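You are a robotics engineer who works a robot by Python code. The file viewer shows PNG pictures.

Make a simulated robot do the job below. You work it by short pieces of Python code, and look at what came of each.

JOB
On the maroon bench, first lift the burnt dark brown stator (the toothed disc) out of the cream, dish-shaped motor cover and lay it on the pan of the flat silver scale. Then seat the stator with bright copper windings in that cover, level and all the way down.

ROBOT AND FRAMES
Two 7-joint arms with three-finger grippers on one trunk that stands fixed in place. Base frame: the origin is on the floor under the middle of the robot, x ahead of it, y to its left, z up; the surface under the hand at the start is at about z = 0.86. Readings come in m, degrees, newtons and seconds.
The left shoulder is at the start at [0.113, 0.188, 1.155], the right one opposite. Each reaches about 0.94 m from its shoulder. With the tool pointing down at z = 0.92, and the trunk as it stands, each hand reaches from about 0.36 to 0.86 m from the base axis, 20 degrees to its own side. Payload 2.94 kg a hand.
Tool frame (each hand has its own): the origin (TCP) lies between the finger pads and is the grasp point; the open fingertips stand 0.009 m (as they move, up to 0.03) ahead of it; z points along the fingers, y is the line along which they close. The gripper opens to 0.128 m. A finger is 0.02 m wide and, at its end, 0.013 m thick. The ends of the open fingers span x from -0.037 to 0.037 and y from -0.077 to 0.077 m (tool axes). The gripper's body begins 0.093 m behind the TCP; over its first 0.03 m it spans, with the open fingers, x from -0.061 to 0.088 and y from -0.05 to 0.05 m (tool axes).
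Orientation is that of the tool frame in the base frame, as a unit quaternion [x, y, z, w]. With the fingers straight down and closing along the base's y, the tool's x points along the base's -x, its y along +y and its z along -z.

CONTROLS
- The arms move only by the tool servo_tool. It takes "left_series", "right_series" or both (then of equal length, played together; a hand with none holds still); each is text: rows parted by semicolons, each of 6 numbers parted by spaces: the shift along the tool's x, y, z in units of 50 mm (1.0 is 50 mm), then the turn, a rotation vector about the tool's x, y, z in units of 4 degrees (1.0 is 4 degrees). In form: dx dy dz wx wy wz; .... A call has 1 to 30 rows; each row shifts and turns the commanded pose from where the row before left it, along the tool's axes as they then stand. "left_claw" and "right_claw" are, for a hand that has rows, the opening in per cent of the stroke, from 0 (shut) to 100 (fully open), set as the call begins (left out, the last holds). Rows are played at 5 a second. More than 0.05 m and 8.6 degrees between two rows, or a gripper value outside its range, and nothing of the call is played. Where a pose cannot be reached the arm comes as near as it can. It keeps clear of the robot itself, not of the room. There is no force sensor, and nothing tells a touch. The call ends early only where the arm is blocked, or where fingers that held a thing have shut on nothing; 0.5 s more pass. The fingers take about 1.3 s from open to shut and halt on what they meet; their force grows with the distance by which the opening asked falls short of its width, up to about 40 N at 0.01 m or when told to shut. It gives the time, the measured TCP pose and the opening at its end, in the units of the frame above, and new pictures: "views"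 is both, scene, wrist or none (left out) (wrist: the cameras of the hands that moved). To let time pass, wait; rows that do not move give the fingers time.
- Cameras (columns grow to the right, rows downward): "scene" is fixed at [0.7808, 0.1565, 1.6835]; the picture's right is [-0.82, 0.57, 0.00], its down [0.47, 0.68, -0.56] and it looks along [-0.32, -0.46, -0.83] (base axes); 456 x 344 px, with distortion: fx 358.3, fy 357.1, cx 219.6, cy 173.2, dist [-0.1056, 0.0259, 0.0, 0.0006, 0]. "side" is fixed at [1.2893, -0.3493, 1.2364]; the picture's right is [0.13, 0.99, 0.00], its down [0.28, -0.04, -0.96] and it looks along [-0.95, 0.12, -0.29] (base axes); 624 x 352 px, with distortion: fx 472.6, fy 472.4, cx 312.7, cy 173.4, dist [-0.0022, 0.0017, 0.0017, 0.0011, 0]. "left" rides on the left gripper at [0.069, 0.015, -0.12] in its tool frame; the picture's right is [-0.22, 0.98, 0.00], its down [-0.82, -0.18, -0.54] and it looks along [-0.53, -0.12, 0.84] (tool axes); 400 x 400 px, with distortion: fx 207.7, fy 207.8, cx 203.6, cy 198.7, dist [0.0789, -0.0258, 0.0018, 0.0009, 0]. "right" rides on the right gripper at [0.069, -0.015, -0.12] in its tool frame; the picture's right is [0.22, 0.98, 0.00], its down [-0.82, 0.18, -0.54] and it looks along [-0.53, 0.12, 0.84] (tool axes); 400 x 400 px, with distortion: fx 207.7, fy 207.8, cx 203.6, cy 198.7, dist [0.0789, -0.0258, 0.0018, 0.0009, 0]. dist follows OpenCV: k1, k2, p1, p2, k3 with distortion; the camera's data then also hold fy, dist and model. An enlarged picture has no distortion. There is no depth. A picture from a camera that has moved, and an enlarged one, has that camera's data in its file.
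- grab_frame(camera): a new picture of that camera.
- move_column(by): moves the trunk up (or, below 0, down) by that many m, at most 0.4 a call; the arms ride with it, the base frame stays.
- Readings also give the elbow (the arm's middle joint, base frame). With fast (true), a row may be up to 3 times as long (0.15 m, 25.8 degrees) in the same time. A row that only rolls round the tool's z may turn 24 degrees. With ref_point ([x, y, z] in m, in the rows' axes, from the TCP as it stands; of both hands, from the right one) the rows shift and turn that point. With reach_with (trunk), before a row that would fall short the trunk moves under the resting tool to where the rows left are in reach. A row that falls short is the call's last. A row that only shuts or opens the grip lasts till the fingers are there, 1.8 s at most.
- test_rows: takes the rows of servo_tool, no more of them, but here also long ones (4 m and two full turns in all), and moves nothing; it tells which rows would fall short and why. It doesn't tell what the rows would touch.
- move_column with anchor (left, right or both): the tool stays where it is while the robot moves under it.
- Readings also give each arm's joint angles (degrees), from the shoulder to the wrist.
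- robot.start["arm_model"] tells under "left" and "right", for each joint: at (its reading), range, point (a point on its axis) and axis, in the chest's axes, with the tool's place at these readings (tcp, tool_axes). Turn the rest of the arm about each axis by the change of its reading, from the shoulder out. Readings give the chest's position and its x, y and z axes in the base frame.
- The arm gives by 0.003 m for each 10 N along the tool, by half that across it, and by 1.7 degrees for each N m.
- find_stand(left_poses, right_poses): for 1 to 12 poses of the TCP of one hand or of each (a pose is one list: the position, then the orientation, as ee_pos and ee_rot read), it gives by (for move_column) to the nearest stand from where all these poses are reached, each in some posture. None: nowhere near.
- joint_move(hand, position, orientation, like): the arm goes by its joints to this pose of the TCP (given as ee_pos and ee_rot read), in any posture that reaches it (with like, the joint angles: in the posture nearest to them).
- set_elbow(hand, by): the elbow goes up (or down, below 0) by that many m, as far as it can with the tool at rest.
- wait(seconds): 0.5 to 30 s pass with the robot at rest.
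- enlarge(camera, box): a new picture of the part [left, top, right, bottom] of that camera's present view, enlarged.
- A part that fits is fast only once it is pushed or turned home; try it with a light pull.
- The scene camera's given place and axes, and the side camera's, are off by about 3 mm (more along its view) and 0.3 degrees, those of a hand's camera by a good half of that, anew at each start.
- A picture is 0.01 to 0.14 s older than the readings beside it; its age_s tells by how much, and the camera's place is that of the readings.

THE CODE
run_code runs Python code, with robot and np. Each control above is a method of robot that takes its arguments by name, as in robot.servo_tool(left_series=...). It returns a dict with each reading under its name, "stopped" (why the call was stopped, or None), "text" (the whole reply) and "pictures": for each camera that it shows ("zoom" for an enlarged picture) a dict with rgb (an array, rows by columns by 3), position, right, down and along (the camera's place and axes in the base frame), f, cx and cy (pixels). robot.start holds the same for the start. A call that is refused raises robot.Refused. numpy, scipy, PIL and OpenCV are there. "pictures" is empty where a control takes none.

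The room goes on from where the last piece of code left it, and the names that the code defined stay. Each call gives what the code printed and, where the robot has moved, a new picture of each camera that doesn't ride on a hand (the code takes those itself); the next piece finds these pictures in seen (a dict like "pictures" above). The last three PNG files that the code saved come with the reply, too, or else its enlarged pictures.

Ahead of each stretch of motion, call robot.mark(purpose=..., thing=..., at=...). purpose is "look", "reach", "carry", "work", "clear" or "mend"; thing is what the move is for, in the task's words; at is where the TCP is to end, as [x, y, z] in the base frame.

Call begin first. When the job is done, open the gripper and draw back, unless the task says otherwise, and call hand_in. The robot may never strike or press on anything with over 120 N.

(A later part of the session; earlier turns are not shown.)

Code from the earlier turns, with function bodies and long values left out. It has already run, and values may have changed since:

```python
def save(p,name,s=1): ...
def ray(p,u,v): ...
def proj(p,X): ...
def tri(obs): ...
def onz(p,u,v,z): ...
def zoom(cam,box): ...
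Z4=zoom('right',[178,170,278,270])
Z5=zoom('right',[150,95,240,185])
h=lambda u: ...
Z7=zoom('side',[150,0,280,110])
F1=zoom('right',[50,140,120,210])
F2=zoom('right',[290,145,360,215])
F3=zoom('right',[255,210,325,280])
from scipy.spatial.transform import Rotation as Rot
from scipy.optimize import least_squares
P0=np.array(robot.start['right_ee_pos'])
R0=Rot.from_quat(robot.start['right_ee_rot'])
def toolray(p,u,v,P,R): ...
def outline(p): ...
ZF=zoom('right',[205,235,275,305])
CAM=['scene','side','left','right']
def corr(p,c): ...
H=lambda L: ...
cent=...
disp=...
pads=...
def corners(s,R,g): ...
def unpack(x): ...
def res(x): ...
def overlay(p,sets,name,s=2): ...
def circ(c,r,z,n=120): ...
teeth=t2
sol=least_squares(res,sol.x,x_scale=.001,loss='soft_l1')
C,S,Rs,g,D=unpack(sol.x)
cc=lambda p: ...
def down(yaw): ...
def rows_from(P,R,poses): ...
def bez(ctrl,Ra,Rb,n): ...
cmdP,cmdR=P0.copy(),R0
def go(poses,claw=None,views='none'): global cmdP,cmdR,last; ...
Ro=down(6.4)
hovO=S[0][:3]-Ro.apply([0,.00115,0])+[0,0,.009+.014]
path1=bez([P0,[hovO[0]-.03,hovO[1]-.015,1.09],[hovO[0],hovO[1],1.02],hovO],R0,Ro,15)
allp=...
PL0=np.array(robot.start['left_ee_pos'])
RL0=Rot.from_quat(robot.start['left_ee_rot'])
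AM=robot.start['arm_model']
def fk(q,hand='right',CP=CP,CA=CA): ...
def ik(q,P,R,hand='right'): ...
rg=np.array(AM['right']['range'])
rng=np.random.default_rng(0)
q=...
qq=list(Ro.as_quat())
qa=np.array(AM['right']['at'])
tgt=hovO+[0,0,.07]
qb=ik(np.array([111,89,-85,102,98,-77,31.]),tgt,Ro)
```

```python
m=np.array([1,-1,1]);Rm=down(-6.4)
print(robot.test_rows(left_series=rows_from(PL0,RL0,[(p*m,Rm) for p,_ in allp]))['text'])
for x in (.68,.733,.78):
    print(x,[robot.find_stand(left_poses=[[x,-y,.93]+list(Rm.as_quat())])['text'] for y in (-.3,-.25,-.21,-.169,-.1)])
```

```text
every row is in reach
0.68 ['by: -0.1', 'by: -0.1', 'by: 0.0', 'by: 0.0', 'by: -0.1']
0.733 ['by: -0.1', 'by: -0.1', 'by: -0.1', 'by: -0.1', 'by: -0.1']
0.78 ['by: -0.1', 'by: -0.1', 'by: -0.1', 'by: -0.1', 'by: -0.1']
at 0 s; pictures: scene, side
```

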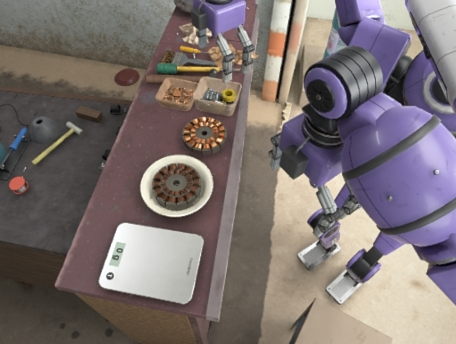

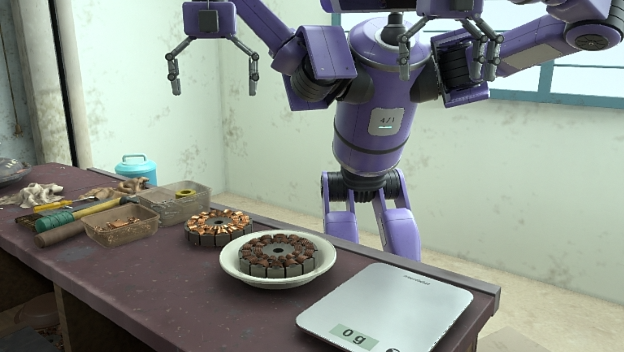

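```python
tgt=np.r_[hovO[:2],.98]
qb=ik(np.array([113,90,-83,102,100,-82,31.]),tgt,Ro)
robot.mark(purpose='reach',thing='burnt dark brown stator',at=[float(hovO[0]),float(hovO[1]),.898])
r=robot.joint_move(hand='right',position=[float(v) for v in tgt],orientation=[float(v) for v in Ro.as_quat()],like=[float(v) for v in qb])
print(r['text']);last=r
cmdP,cmdR=tgt,Ro
print(robot.test_rows(right_series=rows_from(cmdP,cmdR,allp))['text'])
```

```text
Traceback (most recent call last):
  File "code17", line 5, in <module>
    r=robot.joint_move(hand='right',position=[float(v) for v in tgt],orientation=[float(v) for v in Ro.as_quat()],like=[float(v) for v in qb])
Refused: it found no way there; nothing moved
at 0 s; pictures: scene, side
```

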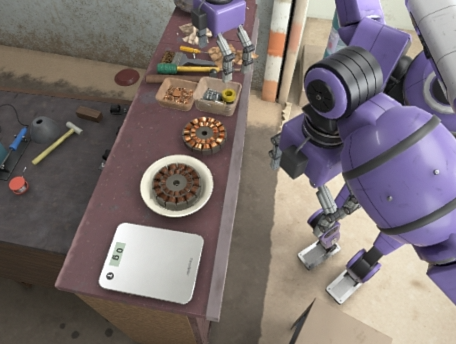

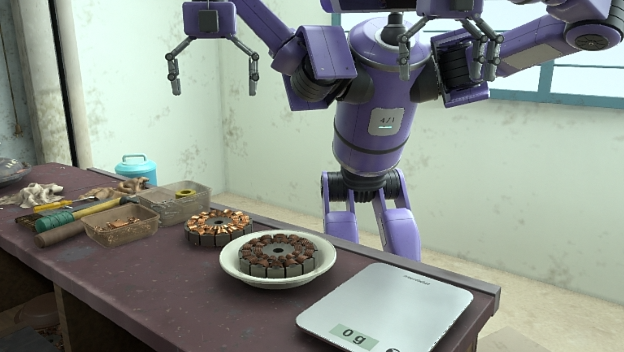

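```python
for via in ([.40,-.43,1.0],[.43,-.43,.96],[.45,-.48,1.0],[.5,-.45,1.05],[.42,-.35,1.0],[.40,-.32,1.1],[.5,-.52,1.0],[.55,-.45,1.13]):
    print(via,robot.test_rows(right_series=rows_from(P0,R0,[(np.array(via),R0),(tgt,Ro)]+allp[:5]))['text'])
cmdP,cmdR=P0.copy(),R0
```

```text
[0.4, -0.43, 1.0] right hand would fall short: row 6, 7 (row 6: the arm would meet the robot's body; short by 0.095 m and 0.0 degrees; the last pose is in reach with the trunk moved by 0.05 m; with reach_with the robot looks for a place from which the rows are in reach)
[0.43, -0.43, 0.96] right hand would fall short: row 6, 7 (row 6: the arm would meet the robot's body; short by 0.105 m and 0.0 degrees; the last pose is in reach with the trunk moved by 0.05 m; with reach_with the robot looks for a place from which the rows are in reach)
[0.45, -0.48, 1.0] right hand would fall short: row 6, 7 (row 6: the arm would meet the robot's body; short by 0.105 m and 0.0 degrees; the last pose is in reach with the trunk moved by 0.05 m; with reach_with the robot looks for a place from which the rows are in reach)
[0.5, -0.45, 1.05] right hand would fall short: row 6, 7 (row 6: the arm would meet the robot's body; short by 0.092 m and 0.0 degrees; the last pose is in reach with the trunk moved by 0.05 m; with reach_with the robot looks for a place from which the rows are in reach)
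[0.42, -0.35, 1.0] right hand would fall short: row 6, 7 (row 6: the arm would meet the robot's body; short by 0.094 m and 0.0 degrees; the last pose is in reach with the trunk moved by 0.05 m; with reach_with the robot looks for a place from which the rows are in reach)
[0.4, -0.32, 1.1] right hand would fall short: row 6, 7 (row 6: joint 2 at its end (1 is at the shoulder); short by 0.106 m and 0.0 degrees; the last pose is in reach with the trunk moved by 0.05 m; with reach_with the robot looks for a place from which the rows are in reach)
[0.5, -0.52, 1.0] right hand would fall short: row 6, 7 (row 6: the arm would meet the robot's body; short by 0.094 m and 0.0 degrees; the last pose is in reach with the trunk moved by 0.05 m; with reach_with the robot looks for a place from which the rows are in reach)
[0.55, -0.45, 1.13] right hand would fall short: row 6, 7 (row 6: joint 2 at its end (1 is at the shoulder); short by 0.106 m and 0.0 degrees; the last pose is in reach with the trunk moved by 0.05 m; with reach_with the robot looks for a place from which the rows are in reach)
at 0 s; pictures: scene, side
```

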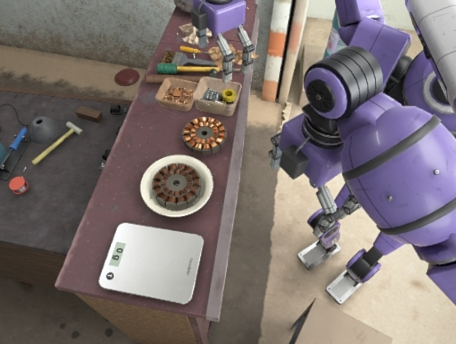

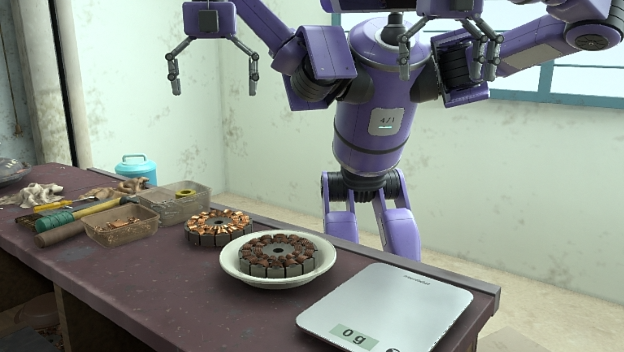

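```python
done=False
for z in (.98,1.02):
    tgt=np.r_[hovO[:2],z]
    for seed in ([100,88,-68,102,95,-84,32],[88,85,-52,102,90,-90,32],[130,88,-108,102,104,-72,30],[142,86,-124,101,107,-66,28],[75,80,-36,101,86,-95,32]):
        qb=ik(np.array(seed,float),tgt,Ro)
        try:
            r=robot.joint_move(hand='right',position=[float(v) for v in tgt],orientation=[float(v) for v in Ro.as_quat()],like=[float(v) for v in qb])
            done=True;break
        except robot.Refused as e: print(z,qb.round(0),e)
    if done: break
if done:
    print(r['text']);last=r;cmdP,cmdR=tgt,Ro
    print(robot.test_rows(right_series=rows_from(cmdP,cmdR,allp))['text'])
```

```text
0.98 [105.  89. -65. 101.  99. -92.  31.] it found no way there; nothing moved
time_s: 2.8
left_ee_pos: [0.4875, -0.0185, 1.1679]
left_ee_rot: [0.001, 1.0, 0.0, 0.0]
left_gripper_width: 0.1283
left_joint angles: [131.7, 49.3, -54.2, 100.7, -68.7, 113.2, -91.8]
left_elbow: [0.4489, 0.2858, 1.2634]
right_ee_pos: [0.5866, -0.3203, 0.9803]
right_ee_rot: [-0.056, 0.998, 0.0, -0.001]
right_gripper_width: 0.1279
right_joint angles: [91.7, 85.7, -46.3, 100.1, 94.5, -98.9, 31.7]
right_elbow: [0.3025, -0.5013, 1.1648]
trunk travel left (down, up): [-0.352, 0.196]
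chest position: [0.0643, 0.0, 1.1464]
chest axes: [[0.8487, 0.0001, -0.5289], [-0.0001, 1.0, 0.0], [0.5289, 0.0, 0.8487]]
every row is in reach
at 3 s; pictures: scene, side
```

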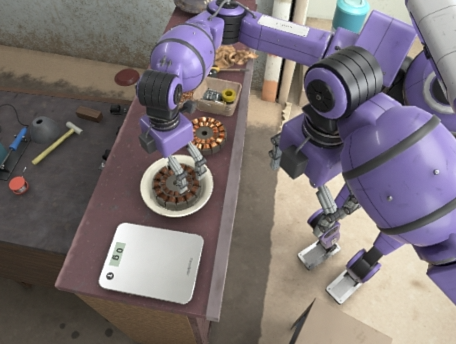

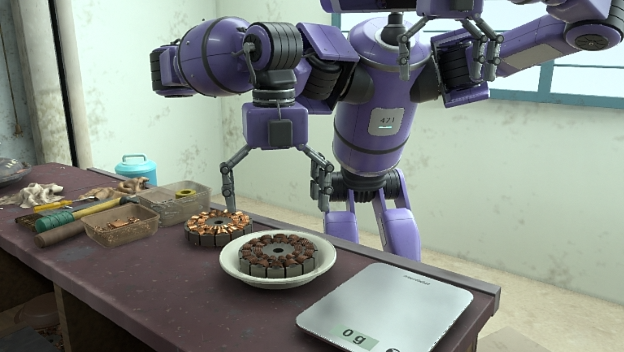

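```python
def zoomc(cam,box):
    p=zoom(cam,[int(b) for b in box]);p['cam']=cam;return p
def grab(cam):
    p=robot.grab_frame(camera=cam)['pictures'][cam];p['cam']=cam;return p
G=grab('right');Pm1=np.array(last['right_ee_pos'])
uv=proj(cc(G),circ(S[0],.075,S[0][2]));lo,hi=uv.min(0),uv.max(0)
W1=zoomc('right',[*lo,*hi])
overlay(G,[(corners(S[0],Rs,g),(255,0,0))],'a0.png')
overlay(W1,[(corners(S[0],Rs,g),(255,0,0)),(circ(S[0],.00875,S[0][2],24),(0,255,0))],'a1.png',3)
```

```text
at 3 s; pictures: a0.png, a1.png
```

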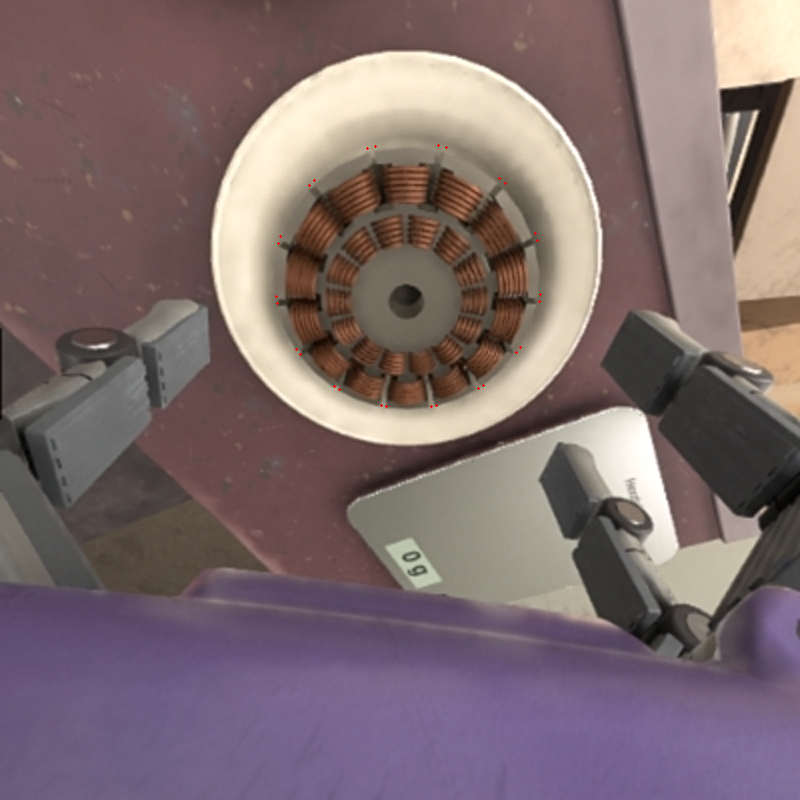

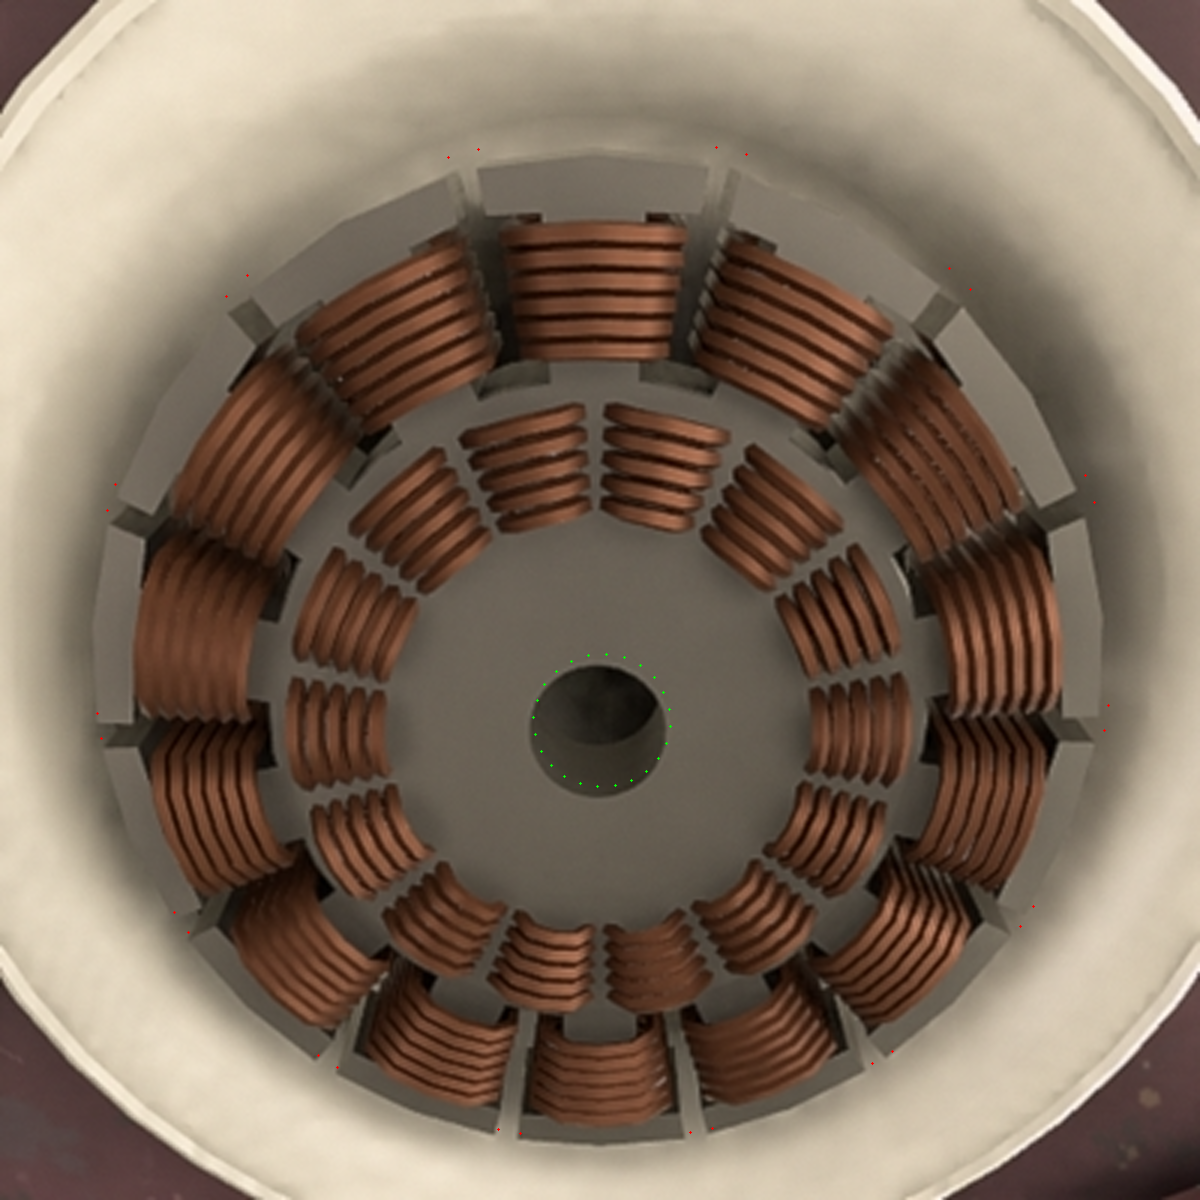

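```python
Rm1=Rot.from_quat(last['right_ee_rot'])
PADS=np.array([t for _,_,t in pads])
W2=zoomc('side',[212,160,342,232]);W3=zoomc('scene',[150,140,215,200])
overlay(W2,[(Pm1+Rm1.apply(PADS),(255,0,0))],'a0.png')
overlay(W3,[(Pm1+Rm1.apply(PADS),(255,0,0))],'a1.png')
h3=lambda L:(np.array(L,float)+.5)/3-.5
w1=h3([(478,169),(710,167),(739,171),(937,287),(962,307),(1074,492),(1085,519),(1097,718),(1094,742),(1021,912),(1008,933),(887,1057),(866,1069),(707,1133),(684,1137),(519,1139),(495,1136),(336,1073),(317,1060),(188,938),(175,918),(102,749),(98,722),(109,524),(117,496),(229,314),(253,292),(449,174)])
teeth.append((W1,0,w1));cent.append((W1,0,h3([598.5,731])))
sol=least_squares(res,sol.x,x_scale=.001,loss='soft_l1')
print(*unpack(sol.x),np.std(sol.fun),sol.cost,sol.fun[-12:]/.3,sep='\n')
pp=pads;pads=[]
s2=least_squares(res,sol.x,x_scale=.001,loss='soft_l1');pads=pp
print(*unpack(s2.x),np.std(s2.fun),s2.cost,sep='\n')
```

```text
{'scene': array([ 0.    ,  0.0023, -0.0046, -0.0034,  0.0004,  0.0051]), 'side': array([ 0.0001,  0.0046, -0.0092,  0.003 , -0.0001,  0.0023]), 'left': array([ 0.0005, -0.0009, -0.    ,  0.0014,  0.0011,  0.0011]), 'right': array([ 0.0019, -0.0023,  0.0039,  0.0007, -0.0017,  0.0015])}
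[[ 0.5879 -0.3185  0.8924  0.1086]
 [ 0.4278 -0.4255  0.8822  0.4009]]
0.06505762333147301
0.026183949920414635
[[ 0.7761 -0.2509  0.8749]
 [ 0.7927 -0.2675  0.8749]
 [ 0.8356 -0.2249  0.8749]
 [ 0.8184 -0.2081  0.8749]]
0.7588264532130895
72.49749769386743
[-1.0677 -3.2041 -0.532   2.2974 -1.2022  0.4789  0.9818  0.4921  0.943
 -0.8558 -0.3984  2.7275]
{'scene': array([-0.0003,  0.0008, -0.008 , -0.002 , -0.0002,  0.006 ]), 'side': array([-0.0008,  0.0015, -0.011 ,  0.0037, -0.0004,  0.0025]), 'left': array([ 0.    ,  0.0003, -0.0028, -0.0007, -0.    , -0.0003]), 'right': array([ 0.0007, -0.0003,  0.0003,  0.0007, -0.0018,  0.0016])}
[[ 0.5882 -0.3197  0.8963  0.1085]
 [ 0.4279 -0.4268  0.8862  0.4006]]
0.0651214548647826
0.02621709656056882
[[ 0.7766 -0.252   0.8788]
 [ 0.7932 -0.2687  0.8788]
 [ 0.8361 -0.2261  0.8788]
 [ 0.8189 -0.2093  0.8788]]
0.7430577663026982
67.32585418547332
at 3 s; pictures: a0.png, a1.png
```

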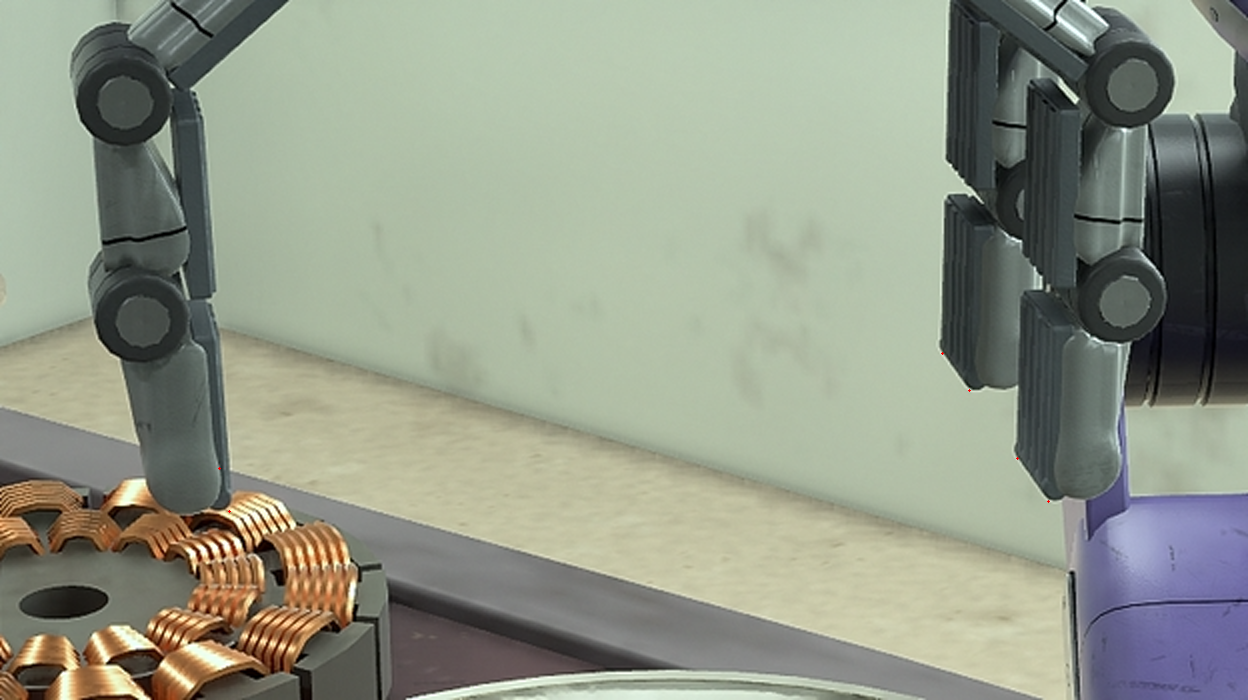

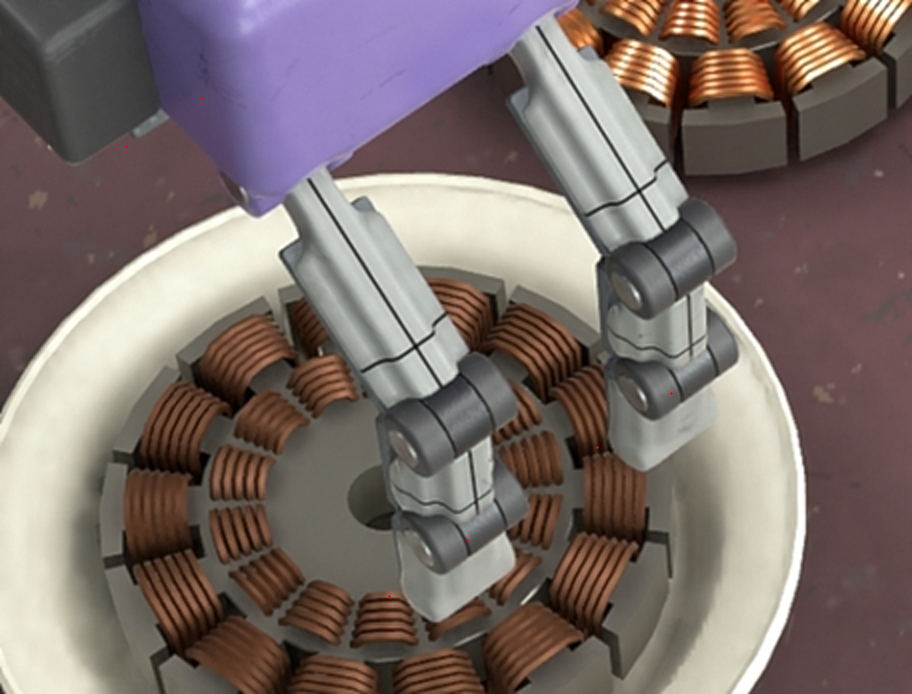

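```python
def line(Pb,Rb,n): return bez([cmdP,Pb],cmdR,Rb,n)
robot.mark(purpose='reach',thing='burnt dark brown stator',at=[.587,-.32,.897])
r=go(line(np.array([.5865,-.3197,.912]),Ro,5))
Pm2=np.array(r['right_ee_pos']);Rm2=Rot.from_quat(r['right_ee_rot'])
def zoom_at(cam,X,half):
    G=grab(cam);u,v=proj(cc(G),X)[0];Hh,Ww=G['rgb'].shape[:2]
    hv=half*Hh/Ww
    return zoomc(cam,[max(0,u-half),max(0,v-hv),min(Ww,u+half),min(Hh,v+hv)])
V1=zoom_at('side',Pm2-[0,0,.012],62)
overlay(V1,[(Pm2+Rm2.apply(PADS),(255,0,0)),(corners(S[0],Rs,g),(0,255,0))],'a0.png')
V2=zoomc('right',[90,110,320,300])
overlay(V2,[(Pm2+Rm2.apply(PADS),(255,0,0)),(corners(S[0],Rs,g),(0,255,0))],'a1.png',3)
```

```text
stopped None t 4.1 pos [0.5872, -0.3198, 0.9114] err mm [ 0.7 -0.1 -0.6] rot err [-0.0064  0.1145  0.0233] w 0.1279 [85.1, 84.2, -48.0, 100.9, 90.2, -91.8, 31.6] [0.3062, -0.5018, 1.1388] [0.0643, 0.0, 1.1464]
at 4 s; pictures: scene, side, a0.png, a1.png
```

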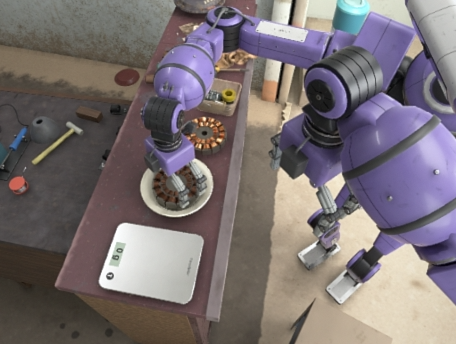

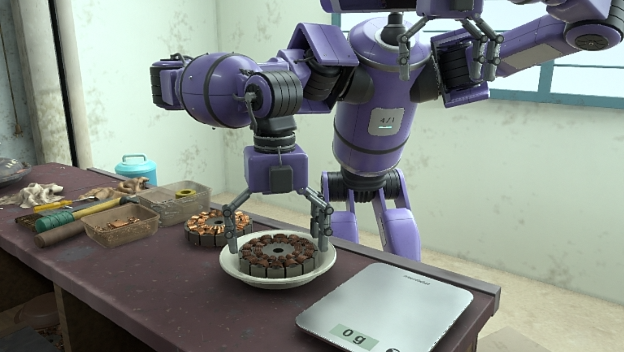

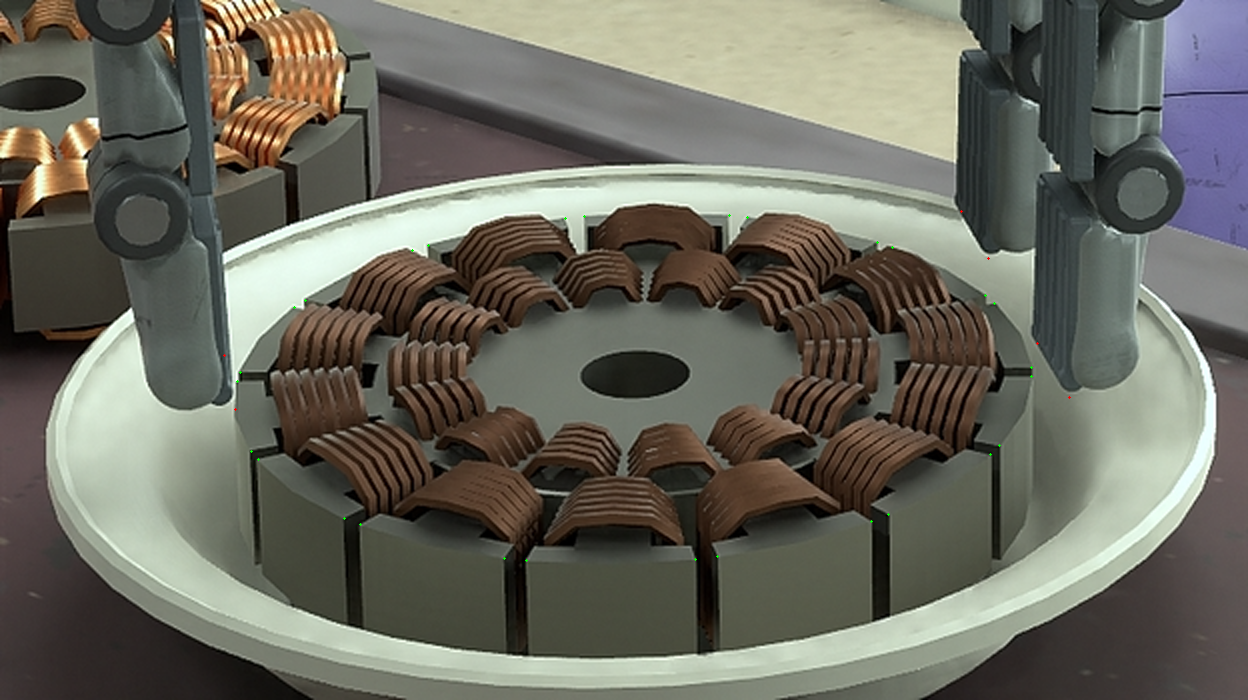

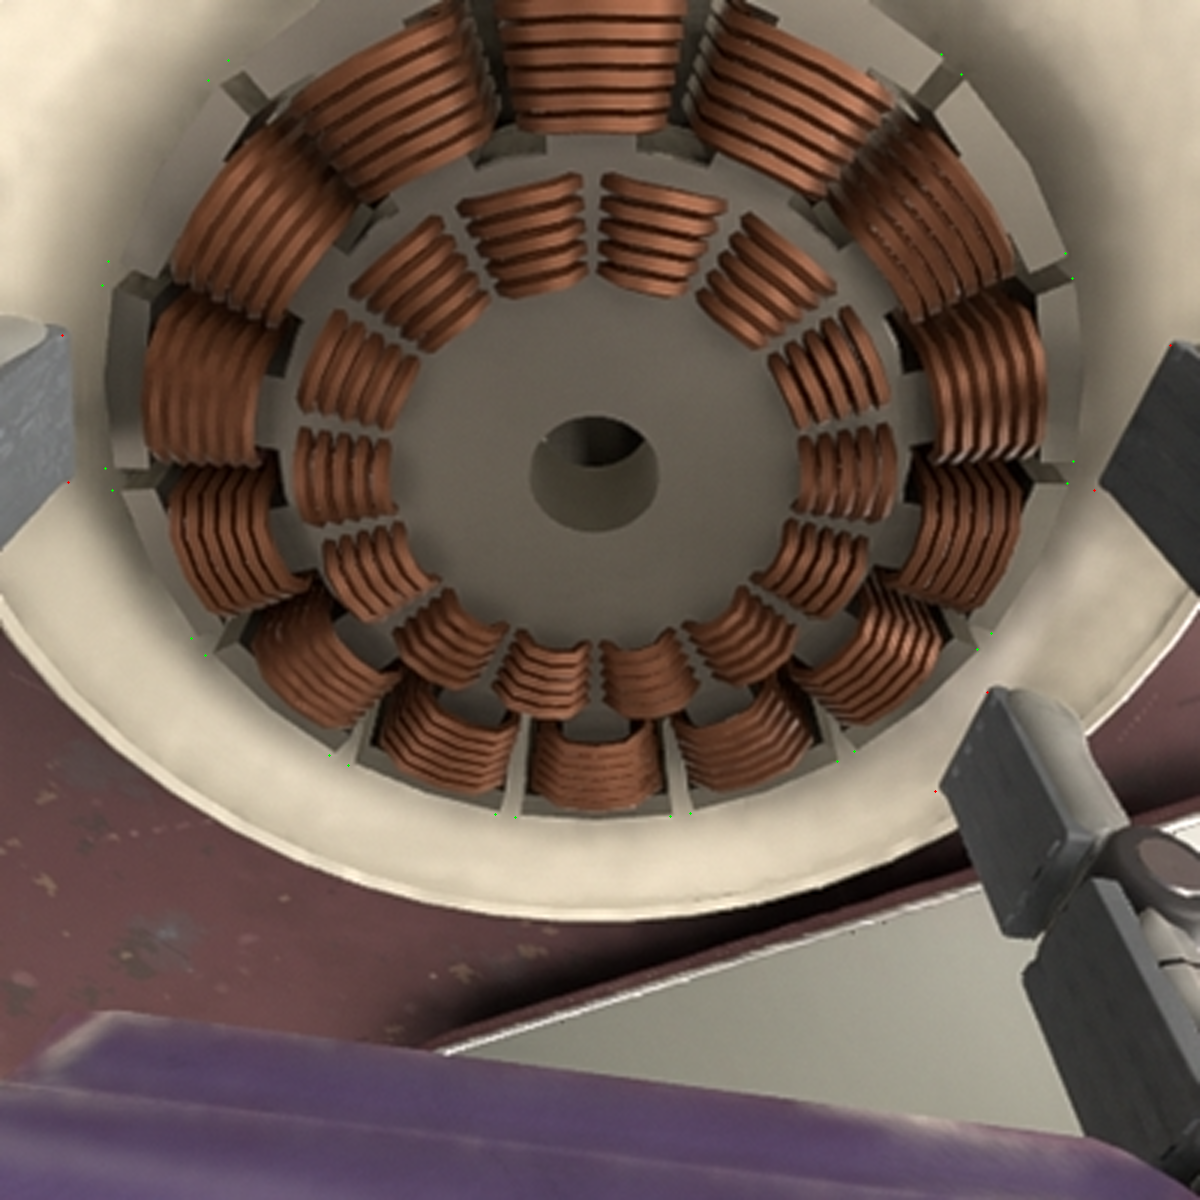

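```python
V3=zoomc('right',[75,130,155,225]);V4=zoomc('right',[255,140,335,220]);V5=zoom_at('side',Pm2+Rm2.apply([0,.064,.012]),40)
save(V3,'a0.png',3);save(V4,'a1.png',3);save(V5,'a2.png',2)
for p in (Z4,Z5,W1,V2,V3,V4,F1,F2,F3): print(p['f'],p['cx'],p['cy'],p['along'],p['position'])
```

```text
838.3 103.0 115.4 [ 0.5277  0.1164 -0.8414] [ 0.3088 -0.4371  1.2572]
926.2 238.0 458.0 [ 0.5277  0.1164 -0.8414] [ 0.3088 -0.4371  1.2572]
534.9 200.4 366.7 [ 0.5094  0.1725 -0.843 ] [ 0.52   -0.3426  1.0998]
369.0 197.8 189.5 [ 0.5086  0.1748 -0.8431] [ 0.5202 -0.3422  1.0322]
883.0 569.3 288.9 [ 0.5086  0.1748 -0.8431] [ 0.5202 -0.3422  1.0322]
1047.0 -250.5 293.2 [ 0.5086  0.1748 -0.8431] [ 0.5202 -0.3422  1.0322]
1204.1 870.1 335.4 [ 0.5277  0.1164 -0.8414] [ 0.3088 -0.4371  1.2572]
1206.9 -485.1 307.0 [ 0.5277  0.1164 -0.8414] [ 0.3088 -0.4371  1.2572]
1205.5 -290.4 -63.3 [ 0.5277  0.1164 -0.8414] [ 0.3088 -0.4371  1.2572]
at 4 s; pictures: a0.png, a1.png, a2.png
```

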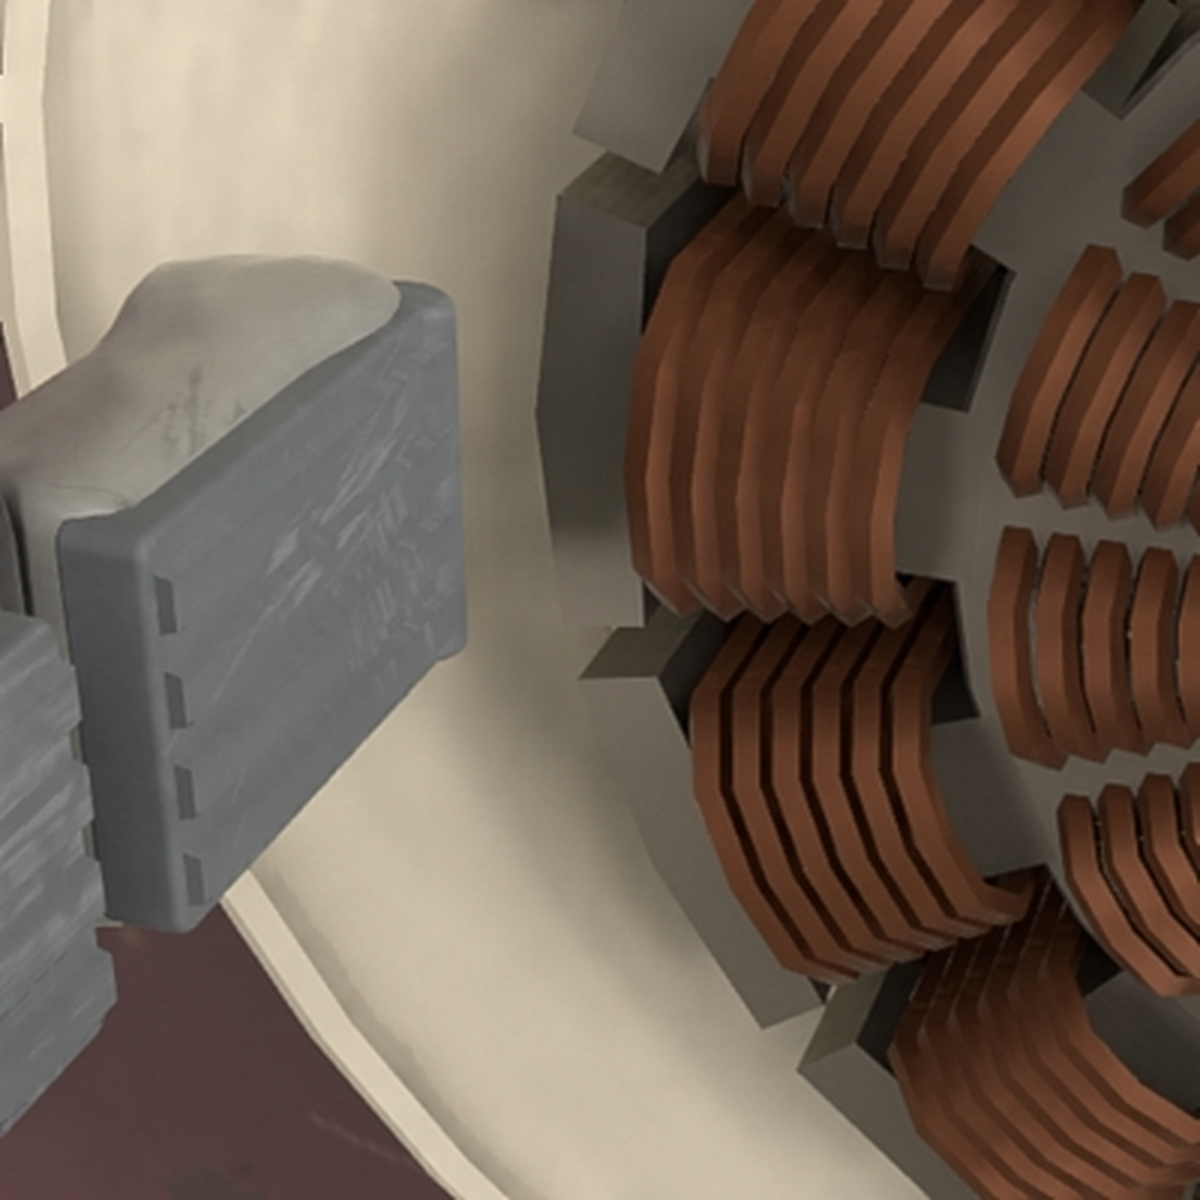

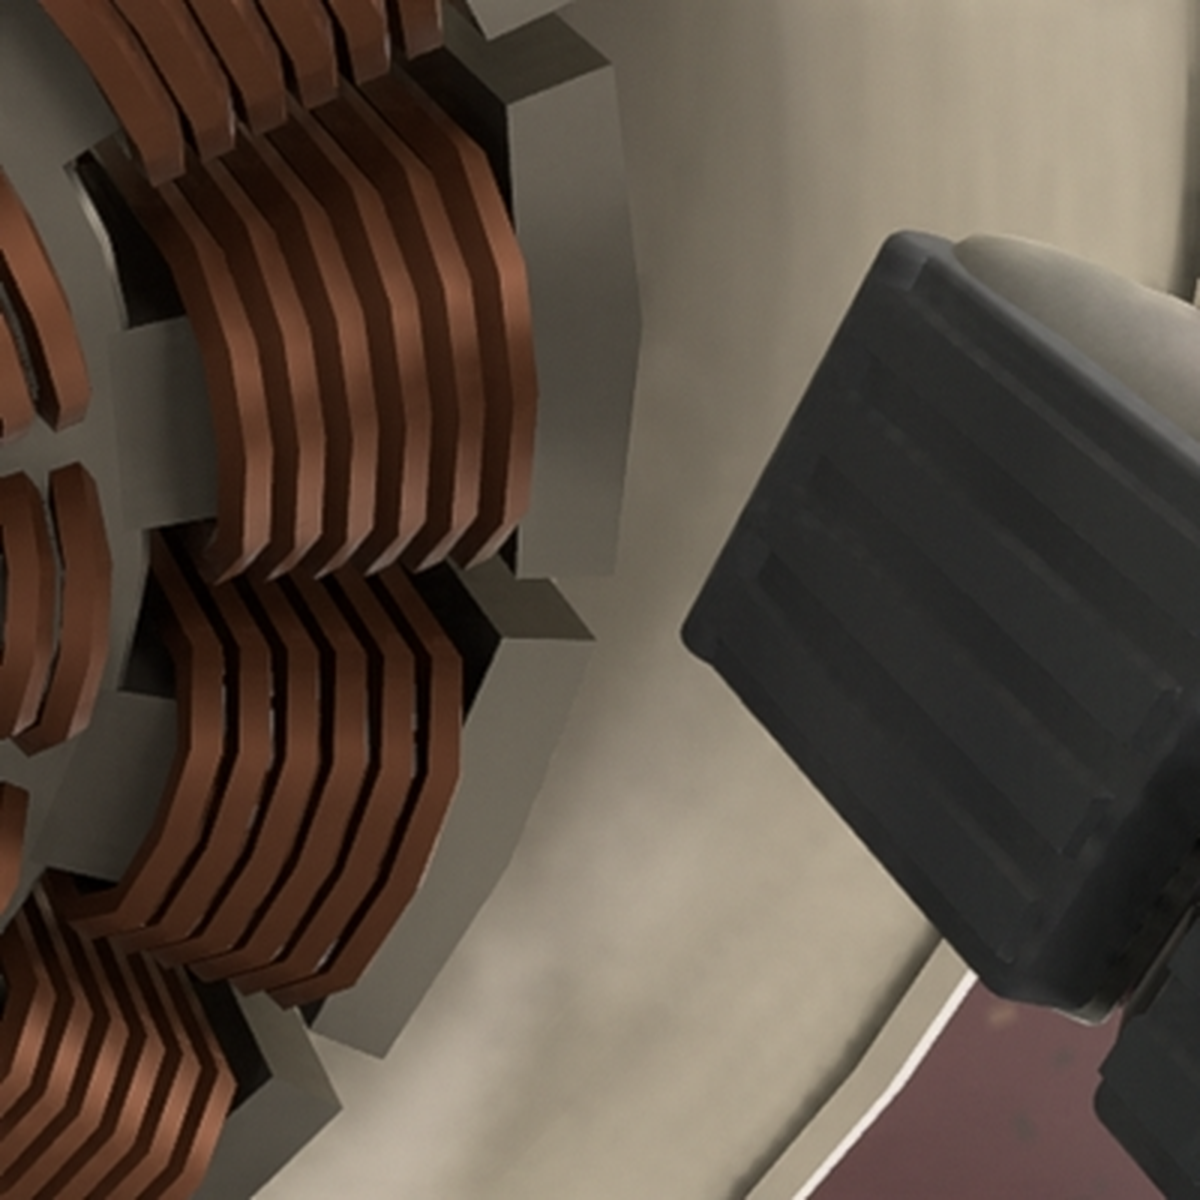

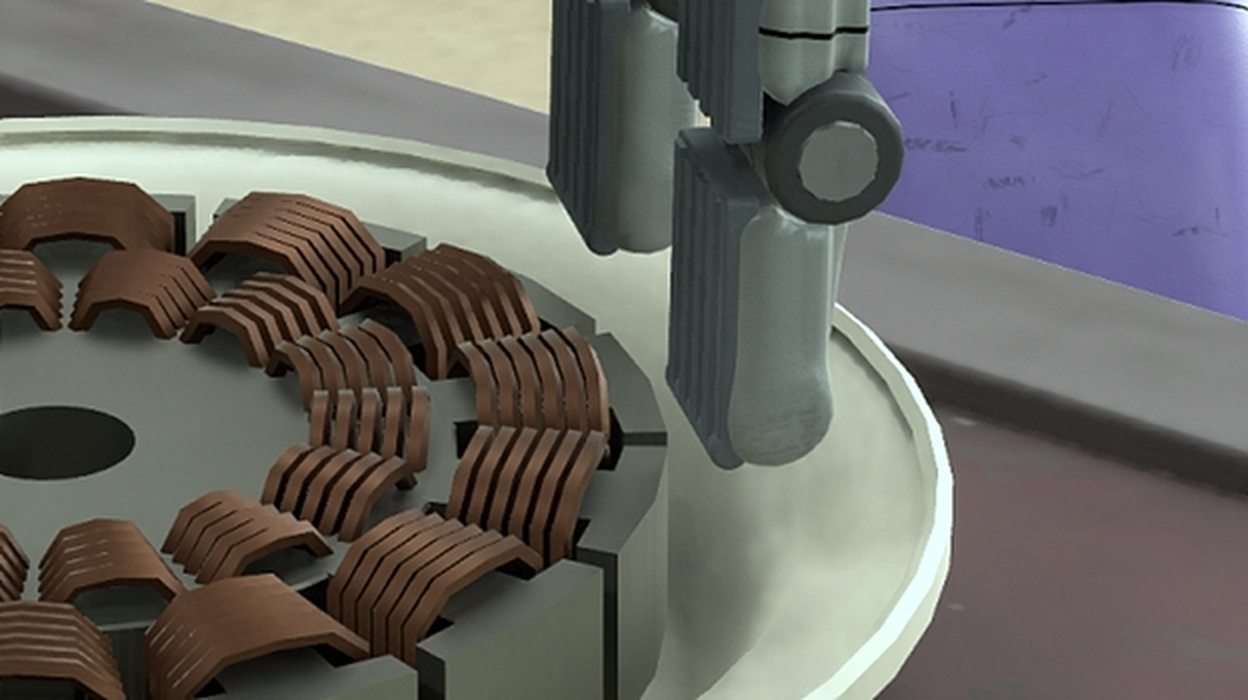

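```python
teeth+= [(V3,0,h3([(573,132),(557,197),(562,627),(579,679),(763,1030),(797,1072)])),
 (V4,0,h3([(611,63),(612,576),(596,640),(384,1059),(342,1106)])),
 (V2,0,h3([(221,85),(241,67),(941,59),(961,76),(1066,254),(334,751),(354,765),(501,812),(521,815),(669,814),(692,810),(837,762),(854,751)]))]
cent.append((V2,0,h3([594,474.5])))
padobs=[(V3,h3([436,306]),0),(V3,h3([447,637]),1),(V4,h3([905,254]),2),(V4,h3([704,633]),3),(F3,H([297,143]),4),(F3,H([186,349]),5),
 (V5,H([556,174]),2),(V5,H([602,245]),3),(V5,H([676,380]),4),(V5,H([726,460]),5),(V1,H([224,399]),1),
 (W2,H([946,347]),2),(W2,H([976,384]),3),(W2,H([1021,452]),4),(W2,H([1055,495]),5),(W2,H([224,502]),1),(Z7,H([844,605]),5),(Z7,H([395,602]),1)]
for p in (Z4,Z5,ZF,F1,F2,F3,Z7): p['k']=0
for p in (W1,W2): p['k']=1
for p in (V1,V2,V3,V4,V5): p['k']=2
POSE=[(P0,R0),(Pm1,Rm1),(Pm2,Rm2)]
def padpts(y,rho=.001):
    w,zt,a,b,c=y
    return np.array([[a-rho,-w-rho,zt-rho],[-a+rho,-w-rho,zt-rho],[c-rho,w+rho,zt-rho],[b+rho,w+rho,zt-rho],[-b-rho,w+rho,zt-rho],[-c+rho,w+rho,zt-rho]])
y0=np.array([.0644,.009,.01,.017,.037])
def model(x):
    C,S,R,g,D=unpack(x);y=x[43:48];fs=dict(zip(CAM,x[48:52]));dp=x[52:70].reshape(3,6)
    TP=[(P+d[:3],Rot.from_rotvec(d[3:])*Rr) for (P,Rr),d in zip(POSE,dp)]
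    def cam(p):
        q=corr(p,C[p['cam']]);q['f']=p['f']*(1+fs[p['cam']])
        if p['cam']=='right':
            k=p['k'];dr=Rot.from_rotvec(dp[k,3:]);q['position']=TP[k][0]+dr.apply(q['position']-POSE[k][0])
            for a in ('right','down','along'): q[a]=dr.apply(q[a])
        return q
    return C,S,R,g,D,y,fs,dp,TP,cam
def res2(x,fsig):
    C,S,R,g,D,y,fs,dp,TP,cam=model(x);r=[]
    for c in CAM:
        s=1 if c in('scene','side') else .6
        r+=list(C[c]/(s*np.array([.003,.003,.006,.005,.005,.005])))+[fs[c]/fsig]
    r+=list((y-y0)/np.array([.0003,.0004,.0005,.0005,.0005]))+list((dp/np.array([.0005]*3+[.0015]*3)).ravel())
    for p,k,uv in teeth:
        q=proj(cam(p),corners(S[k],R,g))
        j=np.argmin(((uv[:,None]-q[None])**2).sum(2),1);r+=list((uv-q[j]).ravel()/.6)
    for p,k,uv in cent: r+=list(1.5*(uv-proj(cam(p),S[k][:3])[0]))
    for p,uv in disp: r+=list(2*(uv-proj(cam(p),D)).ravel())
    for p,uv,i in padobs: r+=list(uv-proj(cam(p),TP[p['k']][0]+TP[p['k']][1].apply(padpts(y)[i]))[0])
    return np.array(r)
for fsig in (1e-4,.01):
    s3=least_squares(res2,np.r_[sol.x,y0,np.zeros(22)],x_scale=.001,loss='soft_l1',args=(fsig,))
    C3,S3,R3,g3,D3,y3,fs3,dp3,TP3,cam3=model(s3.x)
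    print(s3.cost,C3,S3,R3,y3,fs3,dp3,D3[0],s3.fun[-36:].round(1),sep='\n')
    rel=TP3[2][1].inv().apply(S3[0][:3]-TP3[2][0]);print('rel mm',rel*1e3,'clear single',(rel[1]-R3+.064)*1e3,'pair',[(.064-rel[1]-np.sqrt(R3**2-(s*.017-rel[0])**2))*1e3 for s in (1,-1)],y3*1e3)
```

```text
174.75506501665853
{'scene': array([ 0.0012,  0.0013, -0.0024, -0.0016, -0.0005,  0.0031]), 'side': array([ 0.0014,  0.0025, -0.0049,  0.0036, -0.0028,  0.0021]), 'left': array([-0.0003, -0.0006, -0.0012,  0.0022, -0.0002, -0.0005]), 'right': array([ 0.0009, -0.0012,  0.0024,  0.0027,  0.0013, -0.001 ])}
[[ 0.5865 -0.3188  0.8953  0.1123]
 [ 0.4272 -0.4257  0.8855  0.4032]]
0.06480426009868161
[0.0642 0.0089 0.0104 0.017  0.0378]
{'scene': np.float64(-1.93854738098421e-06), 'side': np.float64(2.6531452863935266e-06), 'left': np.float64(7.87345808325373e-08), 'right': np.float64(-4.574546966516489e-06)}
[[ 0.0003 -0.      0.0001  0.0007 -0.0004 -0.0011]
 [-0.001   0.0004  0.0002  0.0002  0.0005  0.0007]
 [ 0.0003 -0.0005 -0.0002  0.0009 -0.0005 -0.0005]]
[ 0.7737 -0.251   0.8778]
[ 1.  -0.9  0.4 -0.5 -1.2  0.6 -0.  -1.2  1.5  0.6 -0.3  3.  -1.5 -1.7
  1.8 -0.1 -1.6 -2.2  0.9 -0.8 -1.1 -0.7 -1.1  2.2  1.4  3.4 -1.7  1.7
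  1.   3.3 -0.8  1.4 -0.  -0.8 -0.7 -0.7]
rel mm [ 0.724   1.6352 15.8695] clear single 0.830957526401041 pair [np.float64(-0.3622660185267426), np.float64(0.03137703002178971)] [64.2217  8.9121 10.4248 17.0432 37.802 ]
172.4793255634876
{'scene': array([ 0.0016,  0.0004, -0.0013, -0.0025, -0.0005,  0.0033]), 'side': array([ 0.0016,  0.0015, -0.0118,  0.0024, -0.0031,  0.0022]), 'left': array([ 0.0001, -0.0007, -0.0019,  0.0022,  0.0003, -0.0006]), 'right': array([ 0.0009, -0.0011,  0.0028,  0.0036,  0.0012, -0.0008])}
[[ 0.5865 -0.3188  0.8953  0.112 ]
 [ 0.4268 -0.4259  0.8854  0.4028]]
0.064951709838705
[0.0643 0.0089 0.0104 0.0171 0.0378]
{'scene': np.float64(-0.004031533007226913), 'side': np.float64(0.007855759349085431), 'left': np.float64(-0.0010008927213989416), 'right': np.float64(-0.0040652703678082215)}
[[ 0.0004 -0.      0.      0.0005 -0.0002 -0.0015]
 [-0.001   0.0004  0.0002  0.0003  0.0004  0.0007]
 [ 0.0002 -0.0006 -0.0002  0.0009 -0.0005 -0.0005]]
[ 0.7742 -0.2509  0.8776]
[ 1.  -0.9  0.4 -0.6 -1.1  0.7  0.  -1.1  1.6  0.6 -0.3  3.2 -1.6 -1.5
  1.7  0.1 -1.7 -2.   1.  -0.6 -1.1 -0.5 -1.3  2.1  1.2  3.2 -1.9  1.5
  0.9  3.1 -1.   1.1 -0.2 -1.1 -0.5 -0.9]
rel mm [ 0.704  1.645 15.957] clear single 0.6932524157720471 pair [np.float64(-0.5191503506596362), np.float64(-0.1373184900019947)] [64.3221  8.9334 10.4298 17.0653 37.8334]
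at 4 s; pictures: none, as the robot has not moved
```

```python
C,S,Rs,g,D=C3,S3,R3,g3,D3
b=cmdP+Ro.apply([.0007,.0005,0])
r=go([(b-[0,0,d],Ro) for d in (.002,.005,.008,.011,.0134)])
def meas(): return np.array(last['right_ee_pos']),Rot.from_quat(last['right_ee_rot'])
Pm,Rm=meas()
U1=zoom_at('side',Pm,62)
overlay(U1,[(Pm+Rm.apply(PADS),(255,0,0)),(corners(S[0],Rs,g),(0,255,0))],'a0.png')
U3=zoomc('right',[75,130,155,225]);U4=zoomc('right',[240,140,350,260])
overlay(U3,[(corners(S[0],Rs,g),(0,255,0))],'a1.png',2);overlay(U4,[(corners(S[0],Rs,g),(0,255,0))],'a2.png',2)
```

```text
stopped None t 5.4 pos [0.5855, -0.3188, 0.8992] err mm [-0.2486  0.4811  0.6   ] rot err [-0.0064  0.1145  0.0233] w 0.1279 [83.7, 84.0, -48.2, 101.2, 89.5, -90.4, 31.7] [0.3019, -0.5036, 1.1378] [0.0643, 0.0, 1.1463]
at 5 s; pictures: scene, side, a0.png, a1.png, a2.png
```

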